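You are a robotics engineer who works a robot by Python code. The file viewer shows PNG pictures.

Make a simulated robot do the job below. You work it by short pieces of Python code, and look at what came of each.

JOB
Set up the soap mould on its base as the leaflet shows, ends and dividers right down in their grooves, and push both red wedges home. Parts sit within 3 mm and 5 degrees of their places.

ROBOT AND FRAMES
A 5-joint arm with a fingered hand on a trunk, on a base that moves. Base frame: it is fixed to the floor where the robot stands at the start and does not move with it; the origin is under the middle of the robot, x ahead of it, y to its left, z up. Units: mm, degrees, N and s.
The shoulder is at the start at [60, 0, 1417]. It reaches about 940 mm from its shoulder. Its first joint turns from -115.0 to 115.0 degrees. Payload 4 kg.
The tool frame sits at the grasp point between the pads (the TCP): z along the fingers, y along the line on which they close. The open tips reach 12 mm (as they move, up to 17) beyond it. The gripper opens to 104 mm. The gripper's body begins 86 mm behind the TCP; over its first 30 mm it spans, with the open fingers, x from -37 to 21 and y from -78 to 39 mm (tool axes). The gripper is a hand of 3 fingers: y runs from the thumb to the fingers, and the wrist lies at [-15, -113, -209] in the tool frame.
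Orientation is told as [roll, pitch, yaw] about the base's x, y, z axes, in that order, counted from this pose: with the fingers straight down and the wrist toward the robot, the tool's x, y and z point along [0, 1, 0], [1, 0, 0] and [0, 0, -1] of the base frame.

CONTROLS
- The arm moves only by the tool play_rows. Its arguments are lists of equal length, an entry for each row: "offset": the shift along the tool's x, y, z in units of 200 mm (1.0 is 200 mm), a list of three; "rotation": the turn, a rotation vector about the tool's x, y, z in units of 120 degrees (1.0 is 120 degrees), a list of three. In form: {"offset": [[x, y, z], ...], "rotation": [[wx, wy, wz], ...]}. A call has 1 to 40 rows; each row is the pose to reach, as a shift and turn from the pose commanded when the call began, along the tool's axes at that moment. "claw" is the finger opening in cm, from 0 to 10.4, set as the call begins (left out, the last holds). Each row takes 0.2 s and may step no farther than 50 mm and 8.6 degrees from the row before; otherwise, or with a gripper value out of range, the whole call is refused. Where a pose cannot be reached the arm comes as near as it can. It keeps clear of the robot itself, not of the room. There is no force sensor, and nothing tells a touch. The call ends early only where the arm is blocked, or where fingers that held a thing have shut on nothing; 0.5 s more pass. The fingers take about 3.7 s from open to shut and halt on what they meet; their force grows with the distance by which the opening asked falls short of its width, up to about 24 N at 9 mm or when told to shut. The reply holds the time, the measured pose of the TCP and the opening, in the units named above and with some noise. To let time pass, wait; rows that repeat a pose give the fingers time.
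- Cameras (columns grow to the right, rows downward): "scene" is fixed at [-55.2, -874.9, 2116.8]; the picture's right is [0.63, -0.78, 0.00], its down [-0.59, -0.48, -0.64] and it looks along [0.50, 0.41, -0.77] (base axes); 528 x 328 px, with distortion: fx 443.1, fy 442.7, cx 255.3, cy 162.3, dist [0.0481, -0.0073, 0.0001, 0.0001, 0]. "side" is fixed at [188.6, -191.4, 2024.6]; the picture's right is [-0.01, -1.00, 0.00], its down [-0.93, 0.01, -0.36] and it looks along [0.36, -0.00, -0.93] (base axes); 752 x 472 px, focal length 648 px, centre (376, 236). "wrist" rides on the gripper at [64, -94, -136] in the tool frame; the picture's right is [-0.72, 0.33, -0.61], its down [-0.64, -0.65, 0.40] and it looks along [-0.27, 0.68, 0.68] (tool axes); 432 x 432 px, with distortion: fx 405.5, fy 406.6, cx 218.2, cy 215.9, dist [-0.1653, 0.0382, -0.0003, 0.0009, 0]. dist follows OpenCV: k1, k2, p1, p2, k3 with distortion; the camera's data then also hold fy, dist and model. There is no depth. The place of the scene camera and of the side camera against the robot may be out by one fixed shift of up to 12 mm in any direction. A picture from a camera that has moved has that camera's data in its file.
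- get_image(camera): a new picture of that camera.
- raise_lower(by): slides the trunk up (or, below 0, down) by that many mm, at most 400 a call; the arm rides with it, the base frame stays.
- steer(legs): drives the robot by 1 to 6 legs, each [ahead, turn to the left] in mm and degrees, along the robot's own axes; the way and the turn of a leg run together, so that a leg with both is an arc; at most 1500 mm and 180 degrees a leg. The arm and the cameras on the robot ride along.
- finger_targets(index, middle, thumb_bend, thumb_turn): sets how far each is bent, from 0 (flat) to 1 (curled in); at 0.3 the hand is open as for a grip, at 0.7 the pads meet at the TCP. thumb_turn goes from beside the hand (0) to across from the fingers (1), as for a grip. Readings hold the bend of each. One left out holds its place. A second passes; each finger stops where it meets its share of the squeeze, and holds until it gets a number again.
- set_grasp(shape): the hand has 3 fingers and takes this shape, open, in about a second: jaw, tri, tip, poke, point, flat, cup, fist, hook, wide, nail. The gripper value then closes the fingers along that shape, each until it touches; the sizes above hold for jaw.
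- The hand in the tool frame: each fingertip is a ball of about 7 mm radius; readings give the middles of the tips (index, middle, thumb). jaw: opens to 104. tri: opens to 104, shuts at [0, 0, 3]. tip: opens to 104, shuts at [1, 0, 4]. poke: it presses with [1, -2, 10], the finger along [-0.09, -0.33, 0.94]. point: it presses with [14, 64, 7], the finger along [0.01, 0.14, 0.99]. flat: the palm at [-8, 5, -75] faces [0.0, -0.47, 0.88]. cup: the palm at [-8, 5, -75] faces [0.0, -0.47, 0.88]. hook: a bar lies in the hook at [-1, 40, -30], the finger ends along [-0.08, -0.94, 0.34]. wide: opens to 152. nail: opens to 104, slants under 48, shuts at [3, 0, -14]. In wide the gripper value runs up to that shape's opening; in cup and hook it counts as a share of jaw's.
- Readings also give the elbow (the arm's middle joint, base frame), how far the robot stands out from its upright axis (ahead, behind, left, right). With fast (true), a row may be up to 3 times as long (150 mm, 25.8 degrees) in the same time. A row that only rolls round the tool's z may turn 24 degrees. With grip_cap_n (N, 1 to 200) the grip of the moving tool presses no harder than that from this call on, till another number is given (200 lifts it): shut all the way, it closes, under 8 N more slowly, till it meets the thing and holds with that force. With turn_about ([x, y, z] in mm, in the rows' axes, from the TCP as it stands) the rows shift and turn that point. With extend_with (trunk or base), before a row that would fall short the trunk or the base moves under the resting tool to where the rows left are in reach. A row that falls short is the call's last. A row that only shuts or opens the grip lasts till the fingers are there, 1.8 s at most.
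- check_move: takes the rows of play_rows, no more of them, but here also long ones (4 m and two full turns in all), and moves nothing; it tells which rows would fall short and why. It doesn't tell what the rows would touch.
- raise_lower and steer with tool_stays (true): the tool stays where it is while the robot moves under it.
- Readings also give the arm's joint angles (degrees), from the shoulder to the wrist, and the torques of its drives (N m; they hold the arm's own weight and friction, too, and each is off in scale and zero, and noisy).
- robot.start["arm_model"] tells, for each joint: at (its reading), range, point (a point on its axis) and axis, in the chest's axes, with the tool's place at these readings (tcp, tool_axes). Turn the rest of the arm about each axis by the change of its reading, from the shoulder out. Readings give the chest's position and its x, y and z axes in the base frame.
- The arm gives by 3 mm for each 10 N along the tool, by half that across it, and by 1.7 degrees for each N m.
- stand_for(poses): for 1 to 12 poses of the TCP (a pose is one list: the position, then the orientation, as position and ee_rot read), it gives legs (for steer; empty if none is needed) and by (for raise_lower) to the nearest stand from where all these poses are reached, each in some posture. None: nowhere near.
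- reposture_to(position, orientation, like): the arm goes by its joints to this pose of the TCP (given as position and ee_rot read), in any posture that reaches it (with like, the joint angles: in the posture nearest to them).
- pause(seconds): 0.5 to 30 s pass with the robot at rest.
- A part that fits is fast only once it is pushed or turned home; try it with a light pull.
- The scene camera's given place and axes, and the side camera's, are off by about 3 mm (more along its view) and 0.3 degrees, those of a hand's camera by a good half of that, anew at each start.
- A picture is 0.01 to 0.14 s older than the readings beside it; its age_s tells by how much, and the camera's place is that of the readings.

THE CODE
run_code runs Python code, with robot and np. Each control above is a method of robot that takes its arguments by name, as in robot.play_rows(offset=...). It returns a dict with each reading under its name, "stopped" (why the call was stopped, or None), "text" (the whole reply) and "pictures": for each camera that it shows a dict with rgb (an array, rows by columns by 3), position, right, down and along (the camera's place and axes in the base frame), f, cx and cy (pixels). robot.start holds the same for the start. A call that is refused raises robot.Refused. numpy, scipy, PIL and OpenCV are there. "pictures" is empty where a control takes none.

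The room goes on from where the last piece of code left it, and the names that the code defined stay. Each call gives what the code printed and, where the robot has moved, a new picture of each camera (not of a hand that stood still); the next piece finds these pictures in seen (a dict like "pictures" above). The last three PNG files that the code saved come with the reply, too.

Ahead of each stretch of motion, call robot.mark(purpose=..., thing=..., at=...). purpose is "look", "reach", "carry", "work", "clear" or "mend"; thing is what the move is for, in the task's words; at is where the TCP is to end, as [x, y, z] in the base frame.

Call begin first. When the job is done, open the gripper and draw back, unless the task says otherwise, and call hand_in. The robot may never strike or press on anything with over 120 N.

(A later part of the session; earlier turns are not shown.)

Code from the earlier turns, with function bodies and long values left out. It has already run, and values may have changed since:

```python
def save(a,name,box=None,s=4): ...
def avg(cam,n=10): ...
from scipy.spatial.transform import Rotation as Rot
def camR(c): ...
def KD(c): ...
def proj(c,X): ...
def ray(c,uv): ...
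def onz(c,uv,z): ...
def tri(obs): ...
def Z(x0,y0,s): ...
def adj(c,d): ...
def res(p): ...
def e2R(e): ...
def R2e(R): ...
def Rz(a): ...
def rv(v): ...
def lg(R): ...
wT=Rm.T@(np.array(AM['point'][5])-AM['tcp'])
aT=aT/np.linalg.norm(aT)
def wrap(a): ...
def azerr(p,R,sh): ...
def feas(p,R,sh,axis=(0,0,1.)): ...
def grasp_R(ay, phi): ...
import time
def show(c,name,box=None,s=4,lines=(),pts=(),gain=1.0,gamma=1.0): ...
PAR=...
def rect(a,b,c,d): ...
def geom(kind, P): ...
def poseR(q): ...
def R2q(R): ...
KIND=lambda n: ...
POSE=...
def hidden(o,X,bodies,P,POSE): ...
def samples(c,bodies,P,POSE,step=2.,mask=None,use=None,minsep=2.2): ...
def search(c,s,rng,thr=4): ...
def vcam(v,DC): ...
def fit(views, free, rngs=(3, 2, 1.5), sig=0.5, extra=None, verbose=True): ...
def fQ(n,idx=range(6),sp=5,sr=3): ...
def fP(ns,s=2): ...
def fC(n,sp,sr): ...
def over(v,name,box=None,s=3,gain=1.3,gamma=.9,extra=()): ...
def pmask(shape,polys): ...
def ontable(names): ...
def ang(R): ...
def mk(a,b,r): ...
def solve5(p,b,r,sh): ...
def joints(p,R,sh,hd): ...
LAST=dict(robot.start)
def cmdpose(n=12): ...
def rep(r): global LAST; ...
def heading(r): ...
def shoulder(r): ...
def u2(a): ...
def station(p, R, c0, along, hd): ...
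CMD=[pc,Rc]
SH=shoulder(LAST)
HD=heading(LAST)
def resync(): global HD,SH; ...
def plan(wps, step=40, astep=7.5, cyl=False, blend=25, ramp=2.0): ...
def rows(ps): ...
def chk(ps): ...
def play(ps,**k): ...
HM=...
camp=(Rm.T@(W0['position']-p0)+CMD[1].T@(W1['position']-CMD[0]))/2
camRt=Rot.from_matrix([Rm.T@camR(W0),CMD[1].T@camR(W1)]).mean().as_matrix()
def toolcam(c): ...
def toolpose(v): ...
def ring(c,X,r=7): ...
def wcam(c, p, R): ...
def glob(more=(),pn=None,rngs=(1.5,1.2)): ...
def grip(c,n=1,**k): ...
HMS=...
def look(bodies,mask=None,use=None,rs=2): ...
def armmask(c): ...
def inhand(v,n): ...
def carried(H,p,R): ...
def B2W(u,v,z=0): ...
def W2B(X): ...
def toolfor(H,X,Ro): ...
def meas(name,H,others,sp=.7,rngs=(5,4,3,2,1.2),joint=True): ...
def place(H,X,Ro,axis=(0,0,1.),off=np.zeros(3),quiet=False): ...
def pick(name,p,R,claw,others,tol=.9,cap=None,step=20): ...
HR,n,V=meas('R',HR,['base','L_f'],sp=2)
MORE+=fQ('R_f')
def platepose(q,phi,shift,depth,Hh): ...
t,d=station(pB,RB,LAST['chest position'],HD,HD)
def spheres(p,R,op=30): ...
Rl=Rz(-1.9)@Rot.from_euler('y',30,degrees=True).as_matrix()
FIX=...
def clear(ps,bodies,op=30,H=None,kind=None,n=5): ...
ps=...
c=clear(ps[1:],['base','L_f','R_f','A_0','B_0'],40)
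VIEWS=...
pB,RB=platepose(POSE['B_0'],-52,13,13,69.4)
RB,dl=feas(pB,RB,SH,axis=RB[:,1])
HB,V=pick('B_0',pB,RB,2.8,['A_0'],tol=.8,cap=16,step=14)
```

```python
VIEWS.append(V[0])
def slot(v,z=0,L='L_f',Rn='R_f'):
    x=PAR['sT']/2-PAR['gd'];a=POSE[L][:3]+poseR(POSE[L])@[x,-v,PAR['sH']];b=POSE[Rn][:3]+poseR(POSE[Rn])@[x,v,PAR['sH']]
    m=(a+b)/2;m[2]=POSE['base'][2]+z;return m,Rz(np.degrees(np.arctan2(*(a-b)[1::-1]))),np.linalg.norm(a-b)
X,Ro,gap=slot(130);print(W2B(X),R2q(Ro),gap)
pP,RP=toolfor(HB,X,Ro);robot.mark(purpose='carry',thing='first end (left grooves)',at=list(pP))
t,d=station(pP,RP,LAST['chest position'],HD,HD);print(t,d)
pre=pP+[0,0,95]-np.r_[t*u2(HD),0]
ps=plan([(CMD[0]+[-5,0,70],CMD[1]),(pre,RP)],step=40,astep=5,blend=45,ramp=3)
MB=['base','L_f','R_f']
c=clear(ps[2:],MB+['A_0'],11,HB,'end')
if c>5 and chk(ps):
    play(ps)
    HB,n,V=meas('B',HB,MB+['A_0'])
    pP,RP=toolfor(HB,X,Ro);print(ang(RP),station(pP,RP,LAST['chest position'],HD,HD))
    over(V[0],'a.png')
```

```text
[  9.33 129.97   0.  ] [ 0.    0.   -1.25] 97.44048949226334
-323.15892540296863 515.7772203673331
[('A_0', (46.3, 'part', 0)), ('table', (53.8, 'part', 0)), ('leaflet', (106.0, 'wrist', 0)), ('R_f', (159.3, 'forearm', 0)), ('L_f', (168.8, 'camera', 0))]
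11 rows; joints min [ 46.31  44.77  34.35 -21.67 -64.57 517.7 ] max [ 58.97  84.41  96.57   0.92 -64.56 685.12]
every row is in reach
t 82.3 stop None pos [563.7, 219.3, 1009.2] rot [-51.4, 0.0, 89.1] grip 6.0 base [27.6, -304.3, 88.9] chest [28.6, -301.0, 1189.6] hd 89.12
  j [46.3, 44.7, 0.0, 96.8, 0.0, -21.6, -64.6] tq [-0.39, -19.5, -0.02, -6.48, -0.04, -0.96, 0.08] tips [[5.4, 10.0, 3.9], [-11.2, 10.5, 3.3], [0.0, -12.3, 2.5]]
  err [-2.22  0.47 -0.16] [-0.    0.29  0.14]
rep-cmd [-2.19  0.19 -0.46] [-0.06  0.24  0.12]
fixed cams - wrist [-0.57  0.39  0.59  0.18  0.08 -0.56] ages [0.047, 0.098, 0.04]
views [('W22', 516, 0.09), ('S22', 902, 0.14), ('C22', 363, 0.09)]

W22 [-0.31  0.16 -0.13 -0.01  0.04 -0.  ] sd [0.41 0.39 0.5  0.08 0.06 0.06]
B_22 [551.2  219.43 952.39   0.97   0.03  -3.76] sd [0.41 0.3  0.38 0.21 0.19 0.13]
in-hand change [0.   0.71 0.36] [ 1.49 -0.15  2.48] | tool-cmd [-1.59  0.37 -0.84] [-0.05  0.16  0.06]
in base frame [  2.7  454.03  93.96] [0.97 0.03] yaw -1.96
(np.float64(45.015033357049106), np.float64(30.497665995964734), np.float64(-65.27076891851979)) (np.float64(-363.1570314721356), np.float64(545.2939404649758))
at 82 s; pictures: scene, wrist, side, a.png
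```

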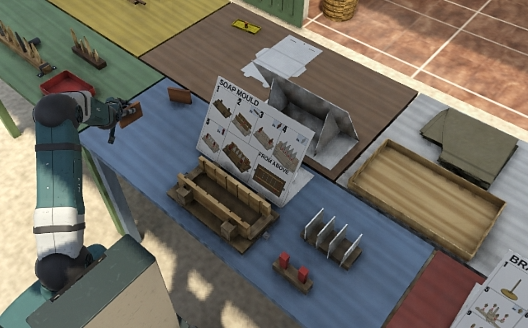

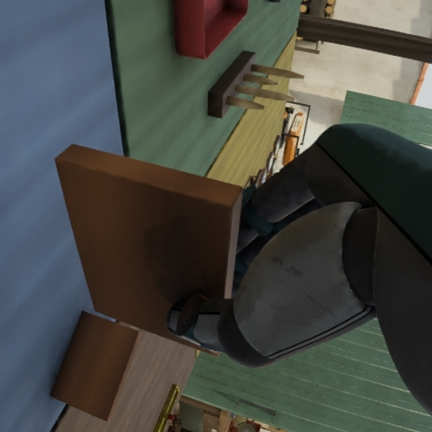

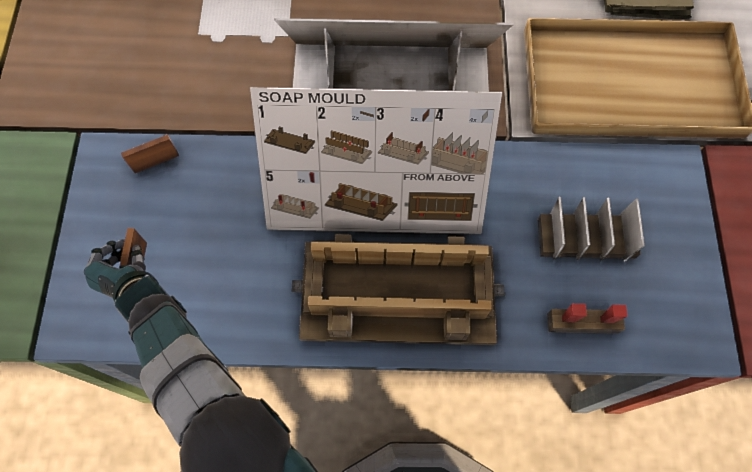

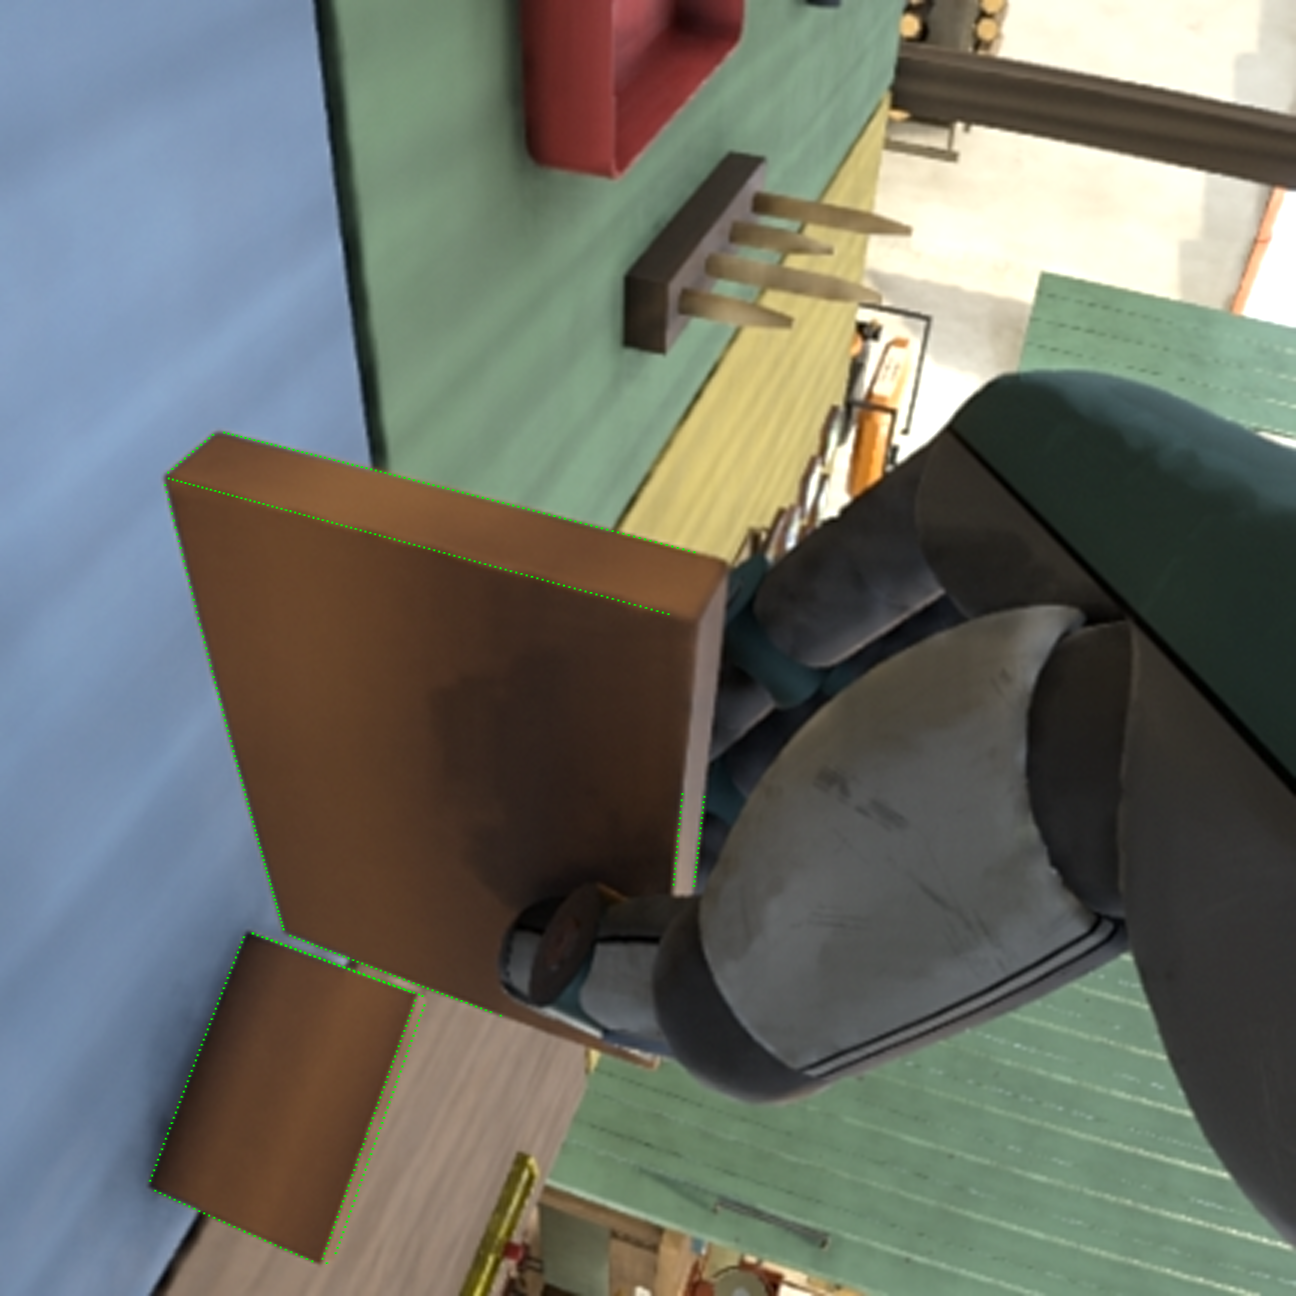

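```python
HMS_side=HMS
HMS=pmask((432,432),[[(160,320),(168,296),(195,288),(229,294),(238,272),(246,240),(248,180),(260,174),(285,152),(312,138),(335,120),(380,122),(432,145),(432,432),(405,400),(375,325),(275,376),(245,376),(215,357),(175,343),(162,335)]])
V[0]['mask']=HMS;VIEWS+=list(V);MORE+=fQ(n)
t0=time.time();glob(MORE,rngs=(1.2,));print(time.time()-t0)
HB=inhand(V[0],n);X,Ro,gap=slot(130)
pP,RP=toolfor(HB,X,Ro);t,d=station(pP,RP,LAST['chest position'],HD,HD);print(t,d)
def drive(t):
    r=rep(robot.steer(legs=[[t/.987+np.sign(t)*.8,0]]));resync()
drive(t)
ps=plan([place(HB,X+[0,0,76],Ro)],step=14,ramp=3)
if chk(ps):
    play(ps)
    HB,n,V=meas('B',HB,MB)
    over(V[0],'a.png');over(V[1],'b.png',(250,200,520,360),6)
```

```text
views [('S1', 980, 0.15), ('C0', 417, 0.09), ('W0', 602, 0.17), ('W1', 723, 0.11), ('W2', 790, 0.13), ('W7', 754, 0.14), ('S7', 396, 0.14), ('C7', 177, 0.11), ('W9', 733, 0.15), ('S9', 341, 0.17), ('C9', 133, 0.13), ('W12', 397, 0.07), ('S12', 718, 0.15), ('C12', 218, 0.11), ('W13', 492, 0.07), ('W15', 834, 0.09), ('S15', 602, 0.15), ('C15', 228, 0.13), ('W16', 1249, 0.1), ('S16', 685, 0.16), ('C16', 229, 0.1), ('W19', 1196, 0.12), ('S19', 682, 0.16), ('C19', 225, 0.1), ('W20', 566, 0.14), ('S20', 841, 0.14), ('C20', 352, 0.09), ('W21', 383, 0.15), ('W22', 572, 0.1), ('S22', 902, 0.14), ('C22', 363, 0.09)]
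bu=94.66(0.10) bv=179.38(0.16) bt=17.31(0.24) pu0=68.19(0.14) pu1=89.83(0.15) pv=103.98(0.09) pw=14.74(0.11) ph=54.64(0.18) ru0=-48.18(0.59) ru1=67.64(0.20) rv0=161.21(0.23) rv1=173.70(0.15) rh=13.32(0.15) su0=-31.13(0.81) su1=50.58(0.16) sv0=142.37(0.15) ku0=-89.61(0.13) ku1=-50.80(0.15) ku2=-63.01(0.16) kw0=13.18(0.12) kw1=19.92(0.07) kh=54.85(0.21) sT=15.84(0.04) sL=319.60(0.26) sH=69.42(0.12) gd=6.01(0.03) gE=129.97(0.11) gEw=13.40(0.08) gP=52.05(0.05) gw=5.38(0.03) eL=95.04(0.18) eT=11.36(0.11) eH=69.28(0.13)
side [ 1.23  3.5  -1.09 -0.12 -0.14  0.03] sd [1.08 0.99 0.93 0.04 0.06 0.04]
scene [-2.16  1.88 -0.07 -0.13  0.4   0.13] sd [1.7  1.44 1.72 0.05 0.07 0.05]
mount [ 1.56 -0.46 -2.35 -0.05 -0.1   0.05] sd [0.29 0.22 0.4  0.04 0.04 0.03]
L_7 [ 555.79 -153.41  972.13   -2.05   -1.25  131.15] sd [0.35 0.25 0.54 0.09 0.1  0.07]
L_9 [ 579.86 -235.98  926.61   -0.4     0.39  178.66] sd [0.34 0.27 0.5  0.1  0.11 0.08]
L_f [ 594.17 -235.76  859.05    0.04    0.04  178.21] sd [0.32 0.24 0.44 0.06 0.1  0.05]
R_15 [ 504.91 -232.82  922.21   -0.22    0.07   -2.3 ] sd [0.37 0.29 0.47 0.1  0.18 0.08]
R_16 [ 492.06 -232.87  878.22   -0.36   -0.01   -1.95] sd [0.35 0.27 0.47 0.09 0.14 0.07]
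R_f [ 492.51 -233.63  858.73   -0.16   -0.03   -1.98] sd [0.34 0.26 0.46 0.08 0.14 0.06]
B_22 [551.13 219.44 952.41   0.93   0.08  -3.78] sd [0.49 0.36 0.46 0.2  0.13 0.14]
W0 [ 0.21 -0.21  0.14  0.05 -0.01 -0.  ] sd [0.32 0.33 0.32 0.04 0.04 0.04]
W1 [-0.09 -0.32  0.1   0.01  0.07 -0.  ] sd [0.31 0.3  0.26 0.04 0.05 0.04]
W2 [ 0.06  0.36 -0.32  0.02  0.05  0.02] sd [0.3  0.3  0.24 0.04 0.05 0.04]
W7 [-0.53 -0.14  0.09 -0.05 -0.04 -0.03] sd [0.33 0.31 0.42 0.06 0.06 0.06]
W9 [-0.17 -0.56 -0.   -0.02 -0.02 -0.  ] sd [0.3  0.34 0.37 0.06 0.06 0.06]
W12 [ 0.09  0.14  0.32 -0.01 -0.03  0.01] sd [0.35 0.35 0.31 0.06 0.06 0.06]
W13 [-0.06  0.24 -0.17  0.01  0.01  0.04] sd [0.34 0.34 0.27 0.05 0.07 0.06]
W15 [-0.04 -0.08  0.01  0.06 -0.02 -0.04] sd [0.27 0.3  0.26 0.05 0.06 0.05]
W16 [ 0.09  0.27 -0.13 -0.04  0.03  0.04] sd [0.26 0.26 0.26 0.05 0.06 0.04]
W19 [ 0.36  0.09  0.38  0.01 -0.   -0.08] sd [0.25 0.25 0.25 0.04 0.06 0.04]
W20 [-0.23  0.37 -0.08 -0.04  0.04  0.01] sd [0.33 0.32 0.33 0.06 0.06 0.06]
W21 [ 0.59 -0.35 -0.27  0.01 -0.02 -0.01] sd [0.32 0.32 0.31 0.06 0.07 0.06]
W22 [-0.28  0.15 -0.09 -0.    0.03  0.01] sd [0.4  0.39 0.41 0.07 0.06 0.06]
base [ 534.17 -234.25  858.49    0.      0.     -1.8 ] sd [0.31 0.24 0.43 0.04]
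L_0 [669.53  88.87 841.16   0.     0.    89.68] sd [0.34 0.22 0.38 0.04]
R_0 [ 780.9  -599.95  841.16    0.      0.     -4.53] sd [0.41 0.39 0.4  0.06]
A_0 [816.39 254.11 841.2    0.     0.   -65.08] sd [0.49 0.34 0.39 0.28]
B_0 [774.86 170.23 841.18   0.     0.   -13.82] sd [0.45 0.27 0.39 0.11]
12.577961921691895
-363.58856446191845 545.4134020866516
t 84.7 stop None pos [554.4, -140.0, 1009.1] rot [-51.6, 0.1, 89.7] grip 6.8 base [25.1, -669.8, 89.9] chest [25.9, -668.5, 1191.1] hd 89.78
  j [46.3, 44.7, 0.0, 96.8, 0.0, -21.7, -64.5] tq [0.48, -20.17, 0.02, -6.85, -0.12, -0.87, -0.01] tips [[5.1, 9.4, 3.5], [-11.1, 8.9, 4.1], [0.2, -12.0, 2.9]]
cmd [ 554.42 -141.9  1009.62] [ 43.52  29.76 -64.53] azerr -0.01
residual turn 0.35
7 rows; joints min [ 44.39  44.97  88.47 -21.69 -65.28 517.91] max [ 46.15  50.55  96.52 -18.59 -64.58 549.46]
every row is in reach
t 86.3 stop None pos [561.1, -102.8, 989.5] rot [-51.5, 0.9, 91.9] grip 6.8 base [25.1, -669.6, 89.9] chest [25.5, -670.3, 1189.9] hd 89.75
  j [44.4, 50.7, 0.0, 88.1, 0.0, -18.5, -65.2] tq [-0.8, -21.61, -0.19, -6.16, -0.12, -0.9, 0.14] tips [[5.1, 9.4, 3.5], [-11.1, 8.9, 4.1], [0.2, -12.0, 2.9]]
  err [ 0.4   0.47 -1.18] [ 0.06  0.07 -0.  ]
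rep-cmd [ 1.24  2.3  -0.98] [ 0.2   0.04 -0.05]
fixed cams - wrist [-0.36 -1.06  0.57 -0.49 -0.07 -0.18] ages [0.048, 0.1, 0.041]
views [('W23', 935, 0.14), ('S23', 444, 0.16), ('C23', 253, 0.08)]

W23 [ 0.23  0.13 -0.47  0.   -0.13  0.17] sd [0.14 0.24 0.19 0.06 0.05 0.06]
B_23 [ 549.02 -103.72  934.27   -0.53   -0.74   -0.96] sd [0.18 0.16 0.15 0.21 0.13 0.13]
in-hand change [-0.61 -0.88  0.31] [ 0.58 -0.6  -0.39] | tool-cmd [ 0.68  1.71 -0.5 ] [ 0.1  -0.11  0.14]
in base frame [ 10.75 130.94  75.78] [-0.53 -0.74] yaw 0.83
at 86 s; pictures: scene, wrist, side, a.png, b.png
```

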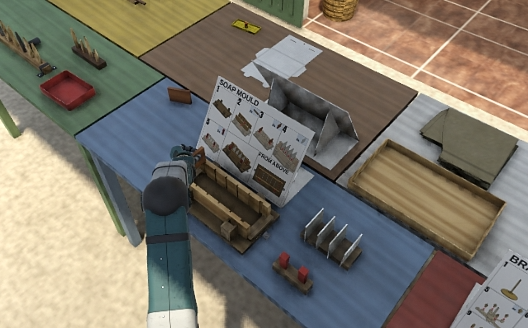

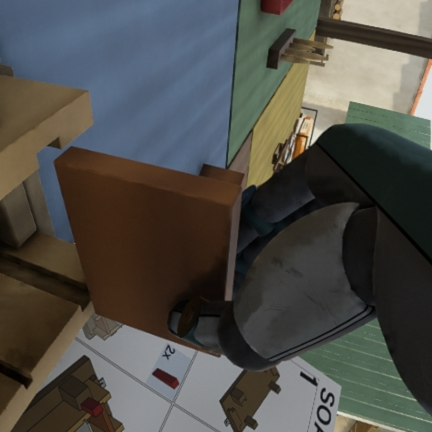

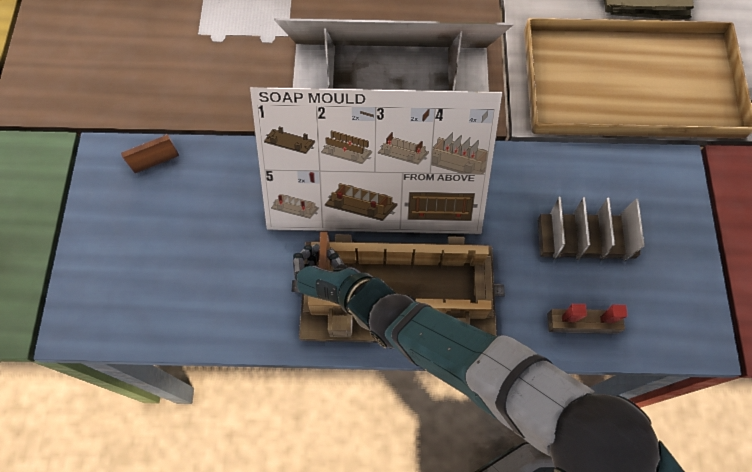

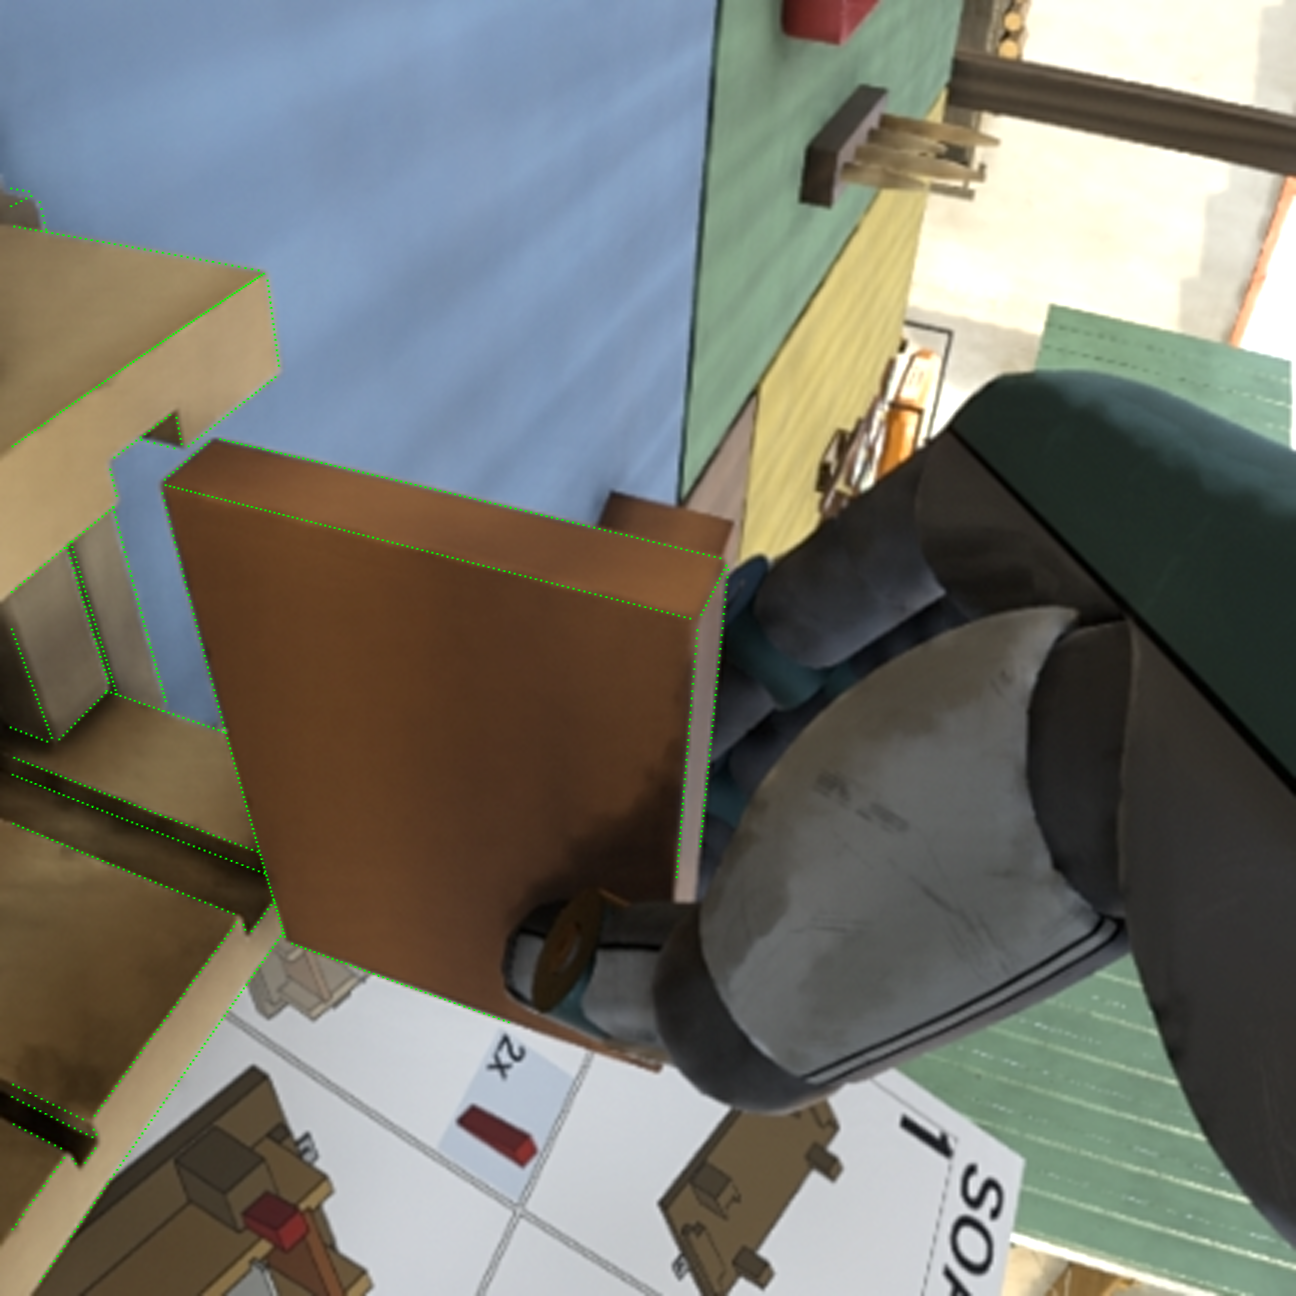

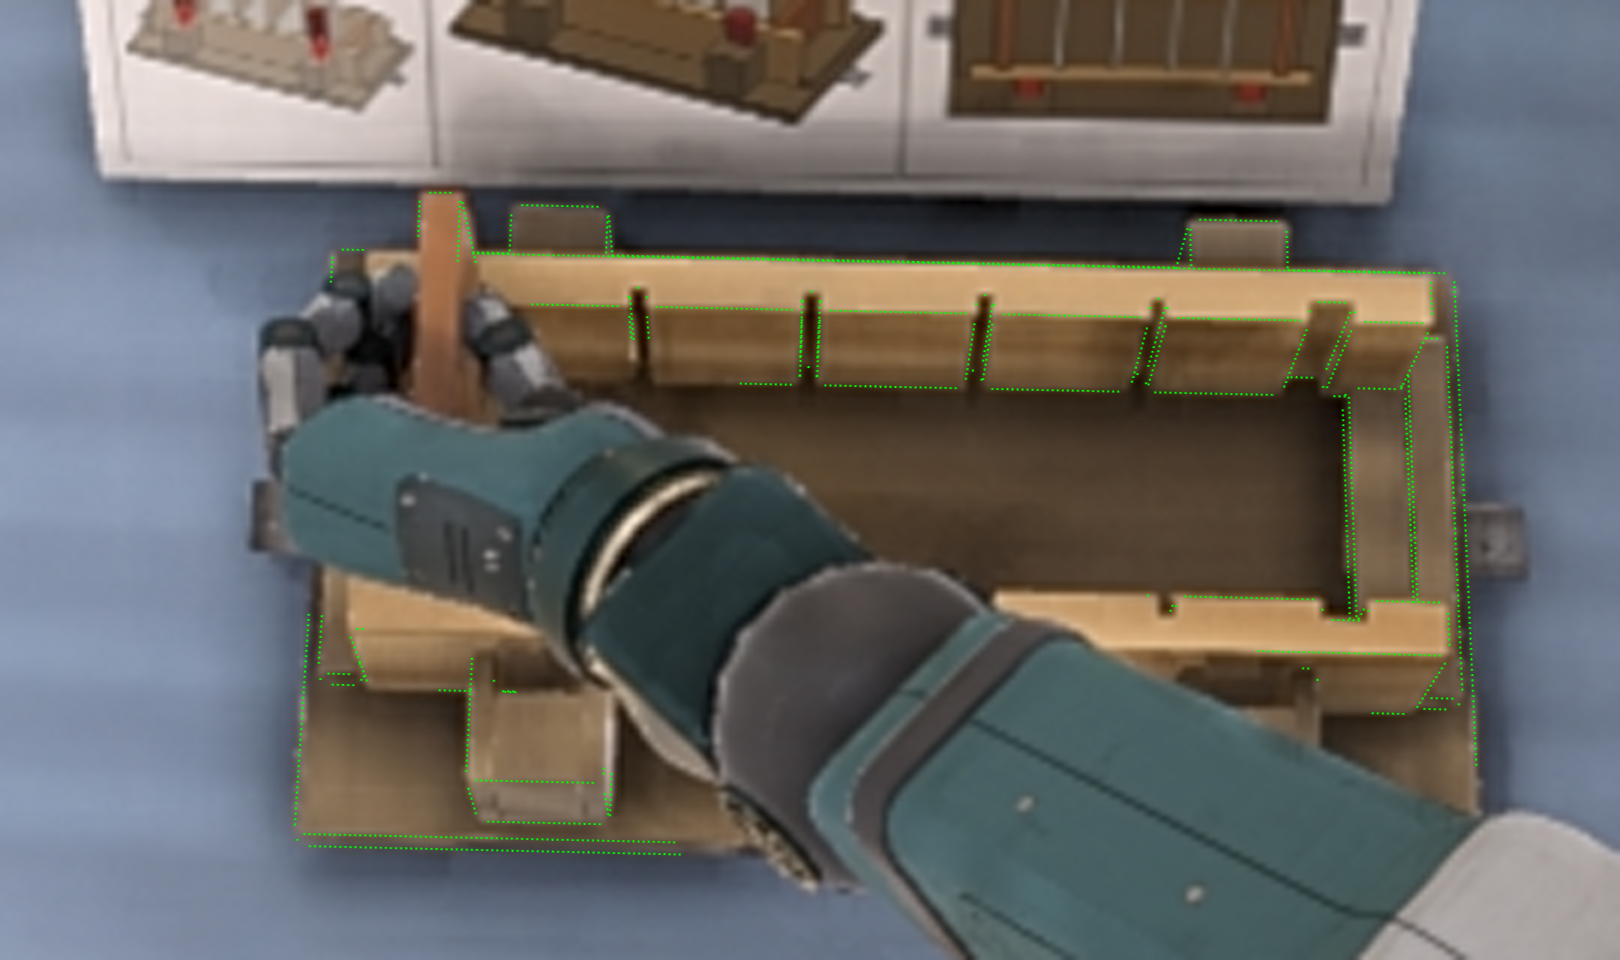

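```python
def serr(n,v):
    X,Ro,gap=slot(v);q=POSE[n];L=PAR['eL' if KIND(n)=='end' else 'dL']
    c=[(q[:3]+poseR(q)@[s*L/2,0,0]-X)@Ro-[s*L/2,0,0] for s in (-1,1)]
    print('SLOT near corner',c[0],'far corner',c[1],'lean,tilt,yaw',R2q(Ro.T@poseR(q)),'play u %.2f'%((gap-L)/2));return np.array(c)
def cmdH(n): q=POSE[n];return CMD[1].T@(q[:3]-CMD[0]),CMD[1].T@poseR(q)
serr(n,130);VIEWS+=list(V);MORE+=fQ(n)
ps=plan([place(cmdH(n),X+[0,0,71.3],Ro,axis=(0,.7,1))],step=3,ramp=1)
play(ps)
HB,n,V=meas('B',HB,MB,rngs=(3,2,1.2));serr(n,130)
```

```text
SLOT near corner [ 1.43  0.72 75.17] far corner [ 1.42  1.19 76.39] lean,tilt,yaw [-0.53 -0.74  0.29] play u 1.18
residual turn -0.25
t 87.5 stop None pos [561.2, -103.7, 986.0] rot [-51.3, 0.4, 91.5] grip 6.8 base [25.1, -669.7, 89.9] chest [25.4, -670.3, 1189.9] hd 89.75
  j [44.5, 51.2, 0.0, 88.3, 0.0, -19.2, -64.6] tq [-0.59, -21.74, -0.22, -6.46, -0.02, -0.94, 0.07] tips [[5.1, 9.4, 3.5], [-11.1, 8.9, 4.1], [0.2, -12.0, 2.9]]
  err [ 1.4   1.14 -0.08] [ 0.01 -0.27  0.12]
rep-cmd [-0.31  1.99 -1.54] [ 0.17 -0.05  0.18]
fixed cams - wrist [ 0.19  0.32 -0.6   0.06  0.14  0.2 ] ages [0.054, 0.039, 0.047]
views [('W24', 989, 0.17), ('S24', 453, 0.17), ('C24', 249, 0.09)]

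W24 [ 1.43  0.15 -1.04 -0.05 -0.19  0.09] sd [0.15 0.26 0.2  0.06 0.05 0.06]
B_24 [ 548.1  -104.81  928.97   -0.2    -0.22   -1.44] sd [0.19 0.16 0.16 0.21 0.13 0.13]
in-hand change [ 0.04 -0.01  0.06] [ 0.07  0.07 -0.11] | tool-cmd [ 1.1   1.63 -1.22] [ 0.03 -0.21  0.18]
in base frame [  9.86 129.82  70.48] [-0.2  -0.22] yaw 0.36
SLOT near corner [ 0.53  0.01 70.3 ] far corner [ 0.53 -0.31 70.66] lean,tilt,yaw [-0.2  -0.22 -0.19] play u 1.18
at 88 s; pictures: scene, wrist, side
```

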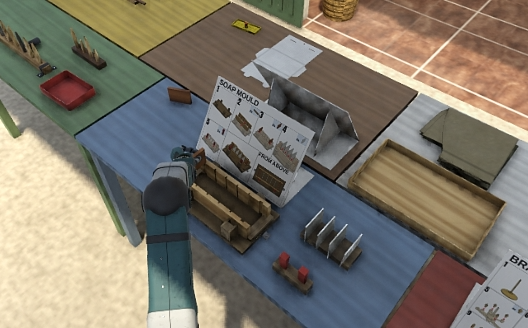

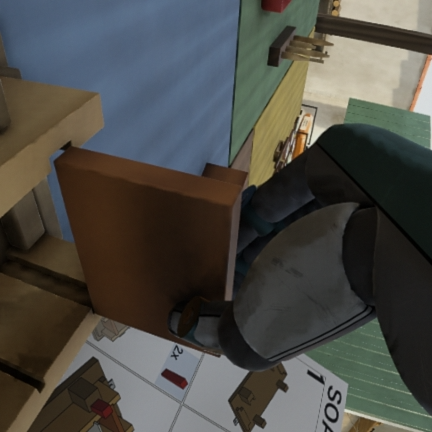

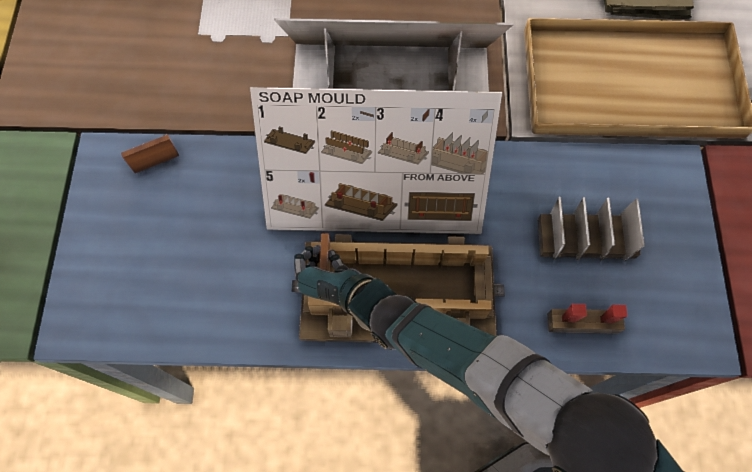

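```python
ps=plan([(CMD[0]+[-.4,0,-8],CMD[1])],step=3,ramp=1)
play(ps)
HB,n,V=meas('B',HB,MB,sp=1.5,rngs=(4,3,2,1.2));serr(n,130)
over(V[0],'a.png')
clear([(CMD[0]+[0,0,-z],CMD[1]) for z in (50,55,60,62)],MB,25)
```

```text
t 88.7 stop None pos [559.7, -104.9, 978.4] rot [-51.3, 0.4, 91.6] grip 6.8 base [25.1, -669.7, 89.9] chest [25.4, -670.3, 1189.9] hd 89.75
  j [44.4, 51.7, 0.0, 88.6, 0.0, -20.1, -64.5] tq [-0.64, -21.83, -0.13, -6.43, -0.11, -0.95, 0.05] tips [[5.1, 9.4, 3.5], [-11.1, 8.9, 4.1], [0.2, -12.0, 2.9]]
  err [ 0.3  -0.06  0.32] [ 0.01 -0.27  0.2 ]
rep-cmd [-2.05  1.15 -0.74] [ 0.1  -0.01  0.11]
fixed cams - wrist [-0.16  0.37  0.13  0.42  0.27  0.16] ages [0.026, 0.044, 0.052]
views [('W25', 986, 0.16), ('S25', 464, 0.16), ('C25', 248, 0.08)]

W25 [ 0.35  0.25  0.23 -0.04 -0.17  0.06] sd [0.14 0.23 0.19 0.06 0.05 0.05]
B_25 [ 546.5  -105.09  922.33   -0.08   -0.66   -1.47] sd [0.36 0.29 0.18 0.23 0.13 0.2 ]
in-hand change [-0.27  0.22  0.65] [-0.08 -0.48  0.08] | tool-cmd [-0.75  1.12  0.33] [ 0.01 -0.18  0.11]
in base frame [  8.26 129.49  63.84] [-0.08 -0.66] yaw 0.33
SLOT near corner [-1.07 -0.28 63.29] far corner [-1.08 -0.65 64.39] lean,tilt,yaw [-0.08 -0.66 -0.22] play u 1.18
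[('R_f', (2.8, 'index', 3)), ('L_f', (13.9, 'middle', 2)), ('base', (28.7, 'thenar', 3)), ('table', (60.3, 'index', 3)), ('leaflet', (114.2, 'middle', 3))]
at 89 s; pictures: scene, wrist, side, a.png
```

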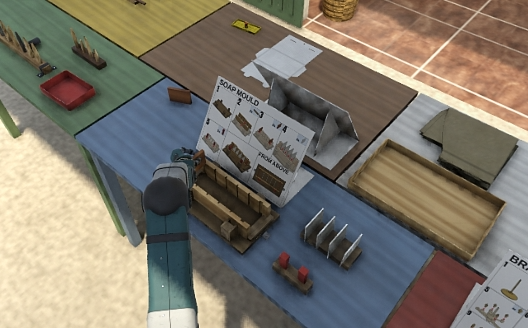

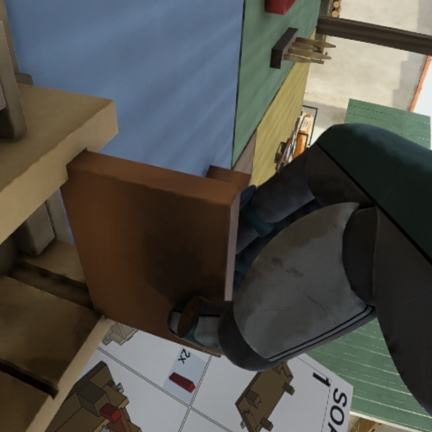

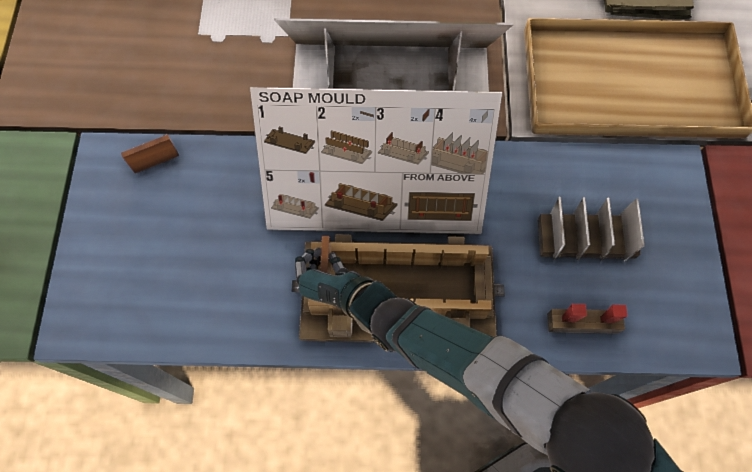

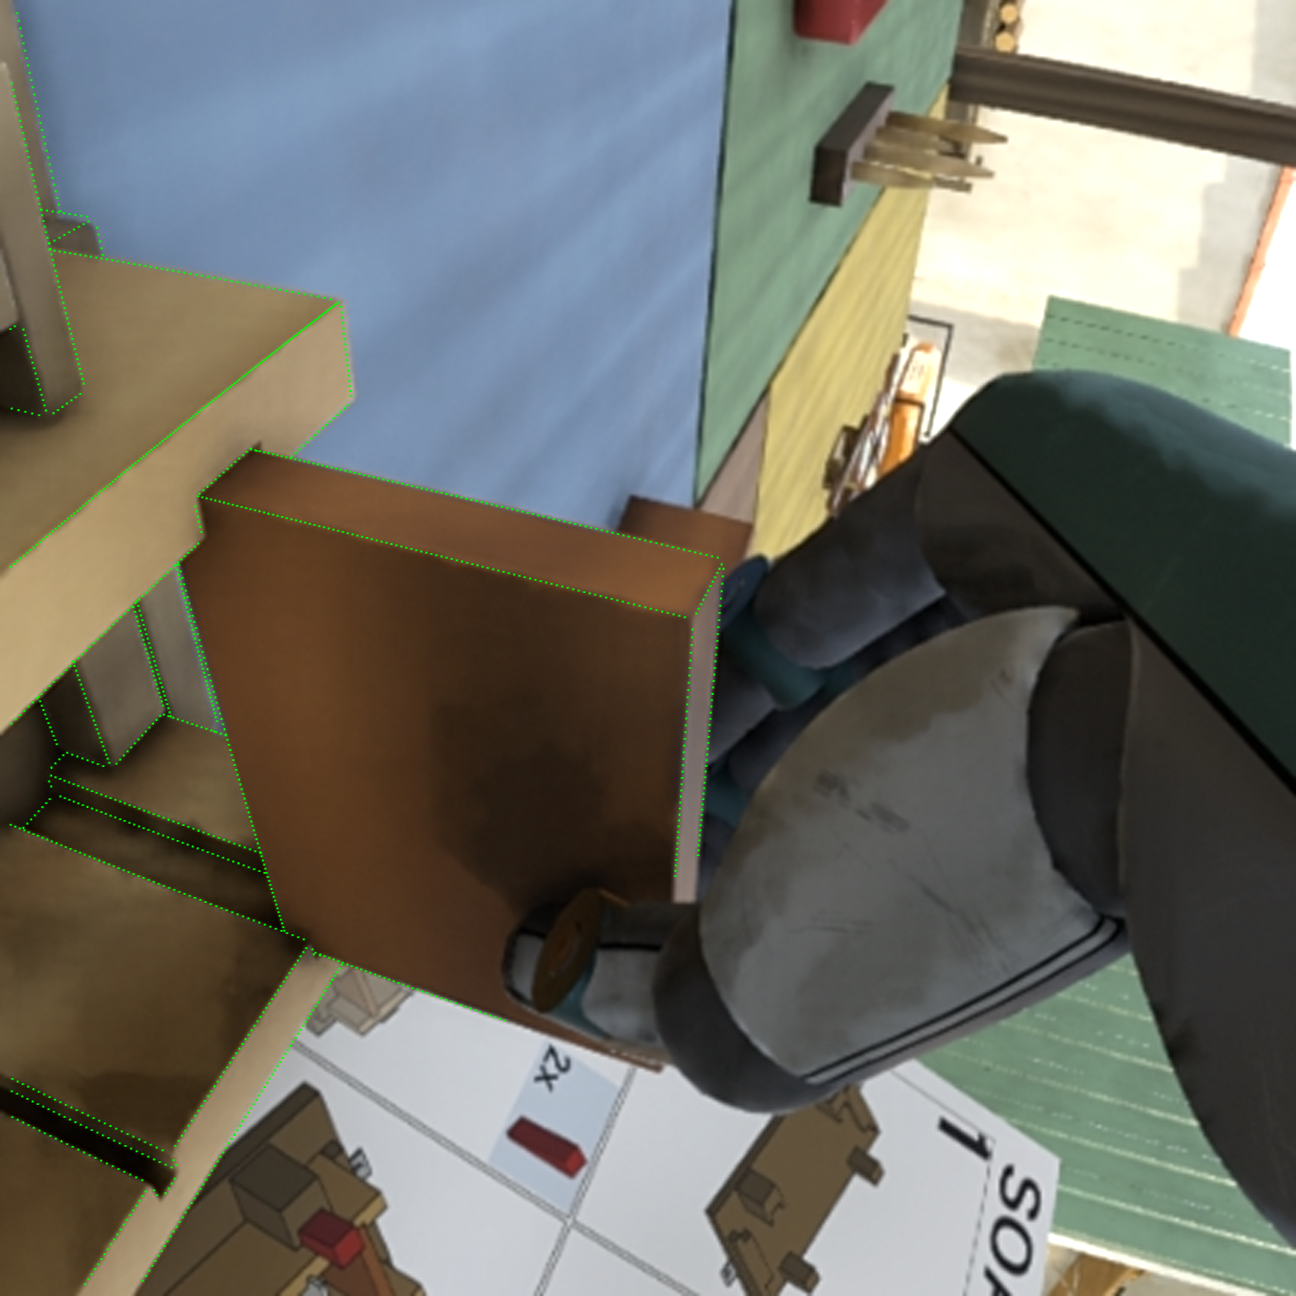

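```python
p0_=CMD[0].copy()
ps=plan([(p0_+[1.2,.4,-10],CMD[1]),(p0_+[1.5,.4,-62.5],CMD[1])],step=10,ramp=3,blend=3)
play(ps)
HB,n,V=meas('B',HB,MB,sp=1.5,rngs=(4,3,2,1.2));serr(n,130)
over(V[0],'a.png')
```

```text
t 91.2 stop None pos [560.7, -103.6, 916.2] rot [-51.3, 0.4, 91.6] grip 7.3 base [25.1, -669.6, 89.9] chest [25.5, -670.2, 1189.9] hd 89.76
  j [44.5, 59.8, 0.0, 85.2, 0.0, -24.8, -64.6] tq [-0.32, -21.79, -0.28, -6.35, -0.07, -0.83, 0.12] tips [[5.1, 9.4, 3.5], [-11.1, 8.9, 4.1], [0.2, -12.3, 2.9]]
  err [-0.2   0.84  0.62] [ 0.01 -0.27  0.26]
rep-cmd [-0.94 -0.   -0.64] [ 0.05 -0.08  0.17]
fixed cams - wrist [ 0.66  0.9  -0.41  0.21  0.36  0.27] ages [0.054, 0.039, 0.047]
views [('W26', 974, 0.73), ('S26', 528, 0.15), ('C26', 242, 0.09)]

W26 [-0.06  1.14  0.04 -0.14 -0.12 -0.11] sd [0.11 0.18 0.11 0.04 0.07 0.06]
B_26 [ 549.68 -104.46  859.47   -0.35   -0.51   -2.13] sd [0.9  0.98 0.23 0.54 0.27 0.75]
in-hand change [-0.87  0.41  1.02] [0.44 0.15 0.18] | tool-cmd [-0.37  0.99 -0.07] [-0.12 -0.16 -0.03]
in base frame [ 11.43 130.21   0.98] [-0.35 -0.51] yaw -0.33
SLOT near corner [2.11 0.96 0.55] far corner [ 2.09 -0.5   1.4 ] lean,tilt,yaw [-0.35 -0.51 -0.88] play u 1.18
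at 91 s; pictures: scene, wrist, side, a.png
```

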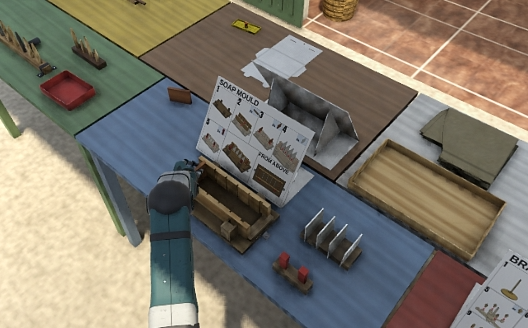

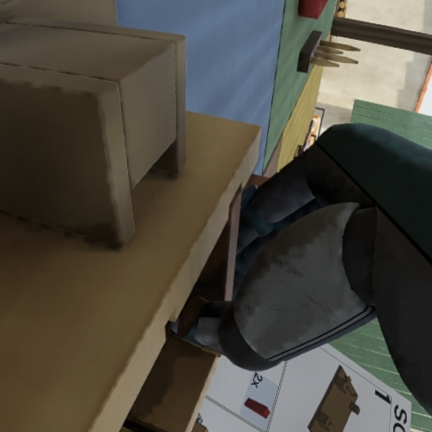

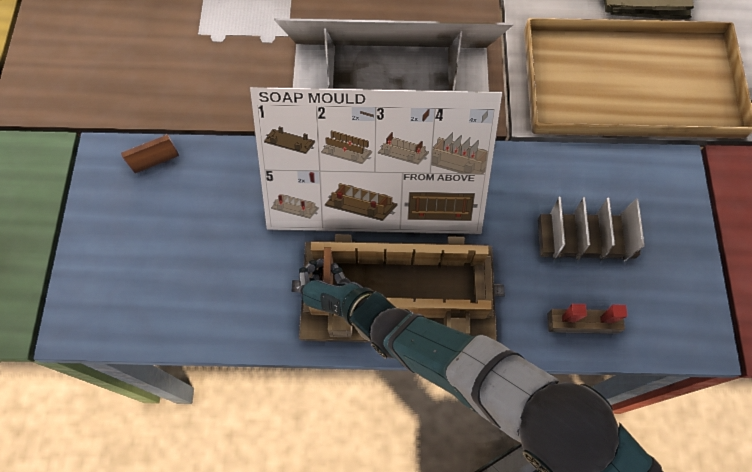

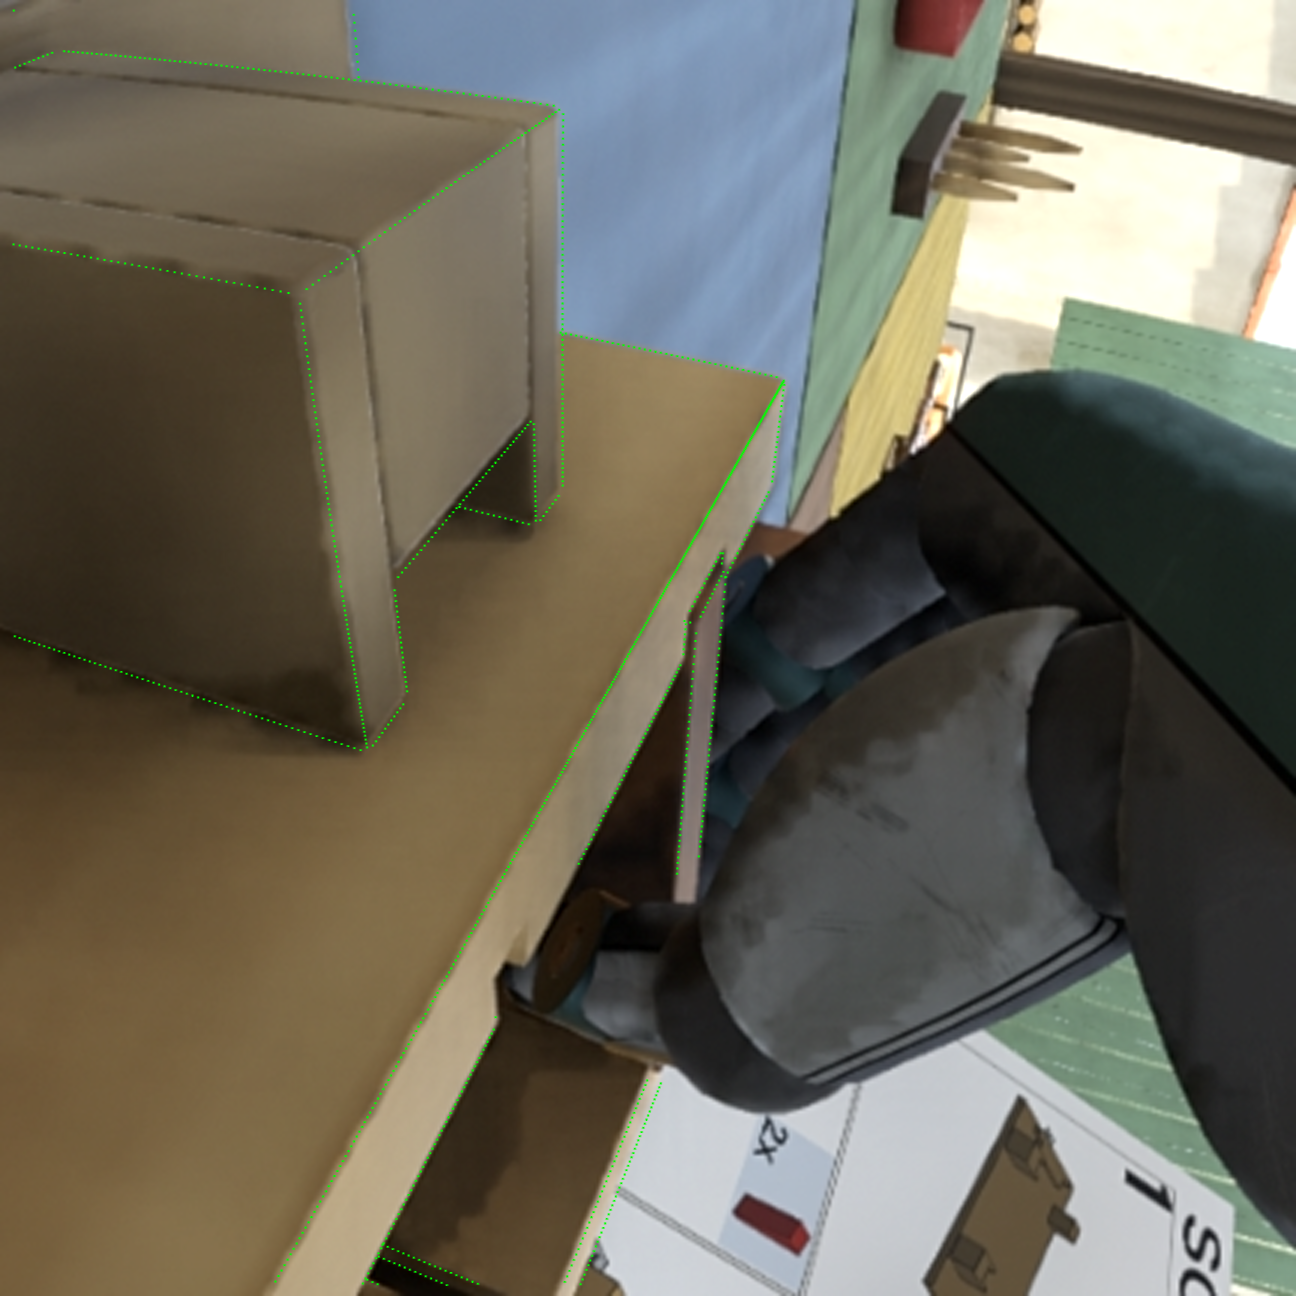

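```python
V26=V
robot.mark(purpose='clear',thing='first end',at=list(CMD[0]+[0,0,70]))
grip(2.9)
X,Ro,_=slot(130);POSE['B_f']=np.r_[X,R2q(Ro)];MB=MB+['B_f']
pA,RA=platepose(POSE['A_0'],-44,10,13,69.4)
t,d=station(pA,RA,LAST['chest position'],HD,HD);print(t,d,joints(pA,RA,SH+np.r_[t*u2(HD),0],HD))
v=pA-SH-np.r_[t*u2(HD),0];pre=np.r_[SH[:2]+v[:2]/np.hypot(*v[:2])*620,1010]
ps=plan([(CMD[0]+[-8,0,75],CMD[1]),(pre,RA)],step=47,astep=8.2,blend=45)
c=clear(ps,MB+['D1_0','D2_0','D3_0','D4_0'],29)
robot.mark(purpose='reach',thing='second end',at=list(pA))
if c>4 and chk(ps):
    play(ps)
    V=look(MB,mask=HM|HMS);V27=V
    fit(V[1:],fQ('B_f',sp=1,sr=1)+fQ('L_f',[0,1,5])+fQ('R_f',[0,1,5]));serr('B_f',130)
    over(V[1],'b.png',(250,200,520,360),6)
```

```text
t 92.3 stop None pos [560.8, -103.6, 916.2] rot [-51.3, 0.4, 91.6] grip 28.7 base [25.1, -669.7, 89.9] chest [25.4, -670.3, 1189.9] hd 89.75
  j [44.5, 59.8, 0.0, 85.2, 0.0, -24.7, -64.6] tq [-0.64, -21.93, -0.56, -5.71, -0.08, -0.89, 0.07] tips [[6.3, 20.9, 4.8], [-12.1, 21.5, 4.0], [-1.1, -21.5, 2.8]]
  err [-0.1   0.84  0.62] [ 0.01 -0.27  0.26]
1131.8258921890904 663.0875534924116 [107.53  80.34  40.98   3.75 -58.07 676.26]
[('B_f', (6.8, 'thumb', 0)), ('R_f', (15.0, 'index', 0)), ('L_f', (15.6, 'middle', 0)), ('base', (37.9, 'thumb', 0)), ('D1_0', (59.8, 'index', 11))]
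19 rows; joints min [ 44.27  30.27  86.39 -32.49 -64.38 387.47] max [107.13  57.76 124.9  -21.64 -58.07 557.21]
every row is in reach
t 96.6 stop None pos [611.3, -812.3, 1009.9] rot [-44.0, -0.1, 25.4] grip 29.2 base [25.1, -669.6, 89.9] chest [25.4, -670.3, 1189.9] hd 89.75
  j [107.0, 34.3, 0.0, 113.1, 0.0, -22.4, -57.9] tq [-0.31, -17.69, 0.04, -5.1, -0.07, -0.85, 0.03] tips [[6.3, 20.9, 4.8], [-11.4, 20.9, 4.5], [-1.1, -21.5, 2.8]]
  err [ 0.29  1.9  -0.1 ] [ 0.04 -0.09  0.08]
rep-cmd [-0.98  0.28 -0.56] [ 0.26 -0.07  0.07]
views [('S27', 804, 0.15), ('C27', 301, 0.09)]

B_f [ 547.07 -105.6   858.53   -0.26   -0.74   -1.06] sd [0.84 0.41 0.8  0.4  0.63 0.56]
L_f [ 594.12 -235.67  859.05    0.04    0.04  178.2 ] sd [0.12 0.18 0.07]
R_f [ 492.57 -233.61  858.73   -0.16   -0.03   -1.99] sd [0.12 0.25 0.08]
SLOT near corner [-0.51 -1.16 -0.57] far corner [-0.51 -0.89  0.65] lean,tilt,yaw [-0.26 -0.74  0.16] play u 1.12
at 97 s; pictures: scene, wrist, side, b.png
```

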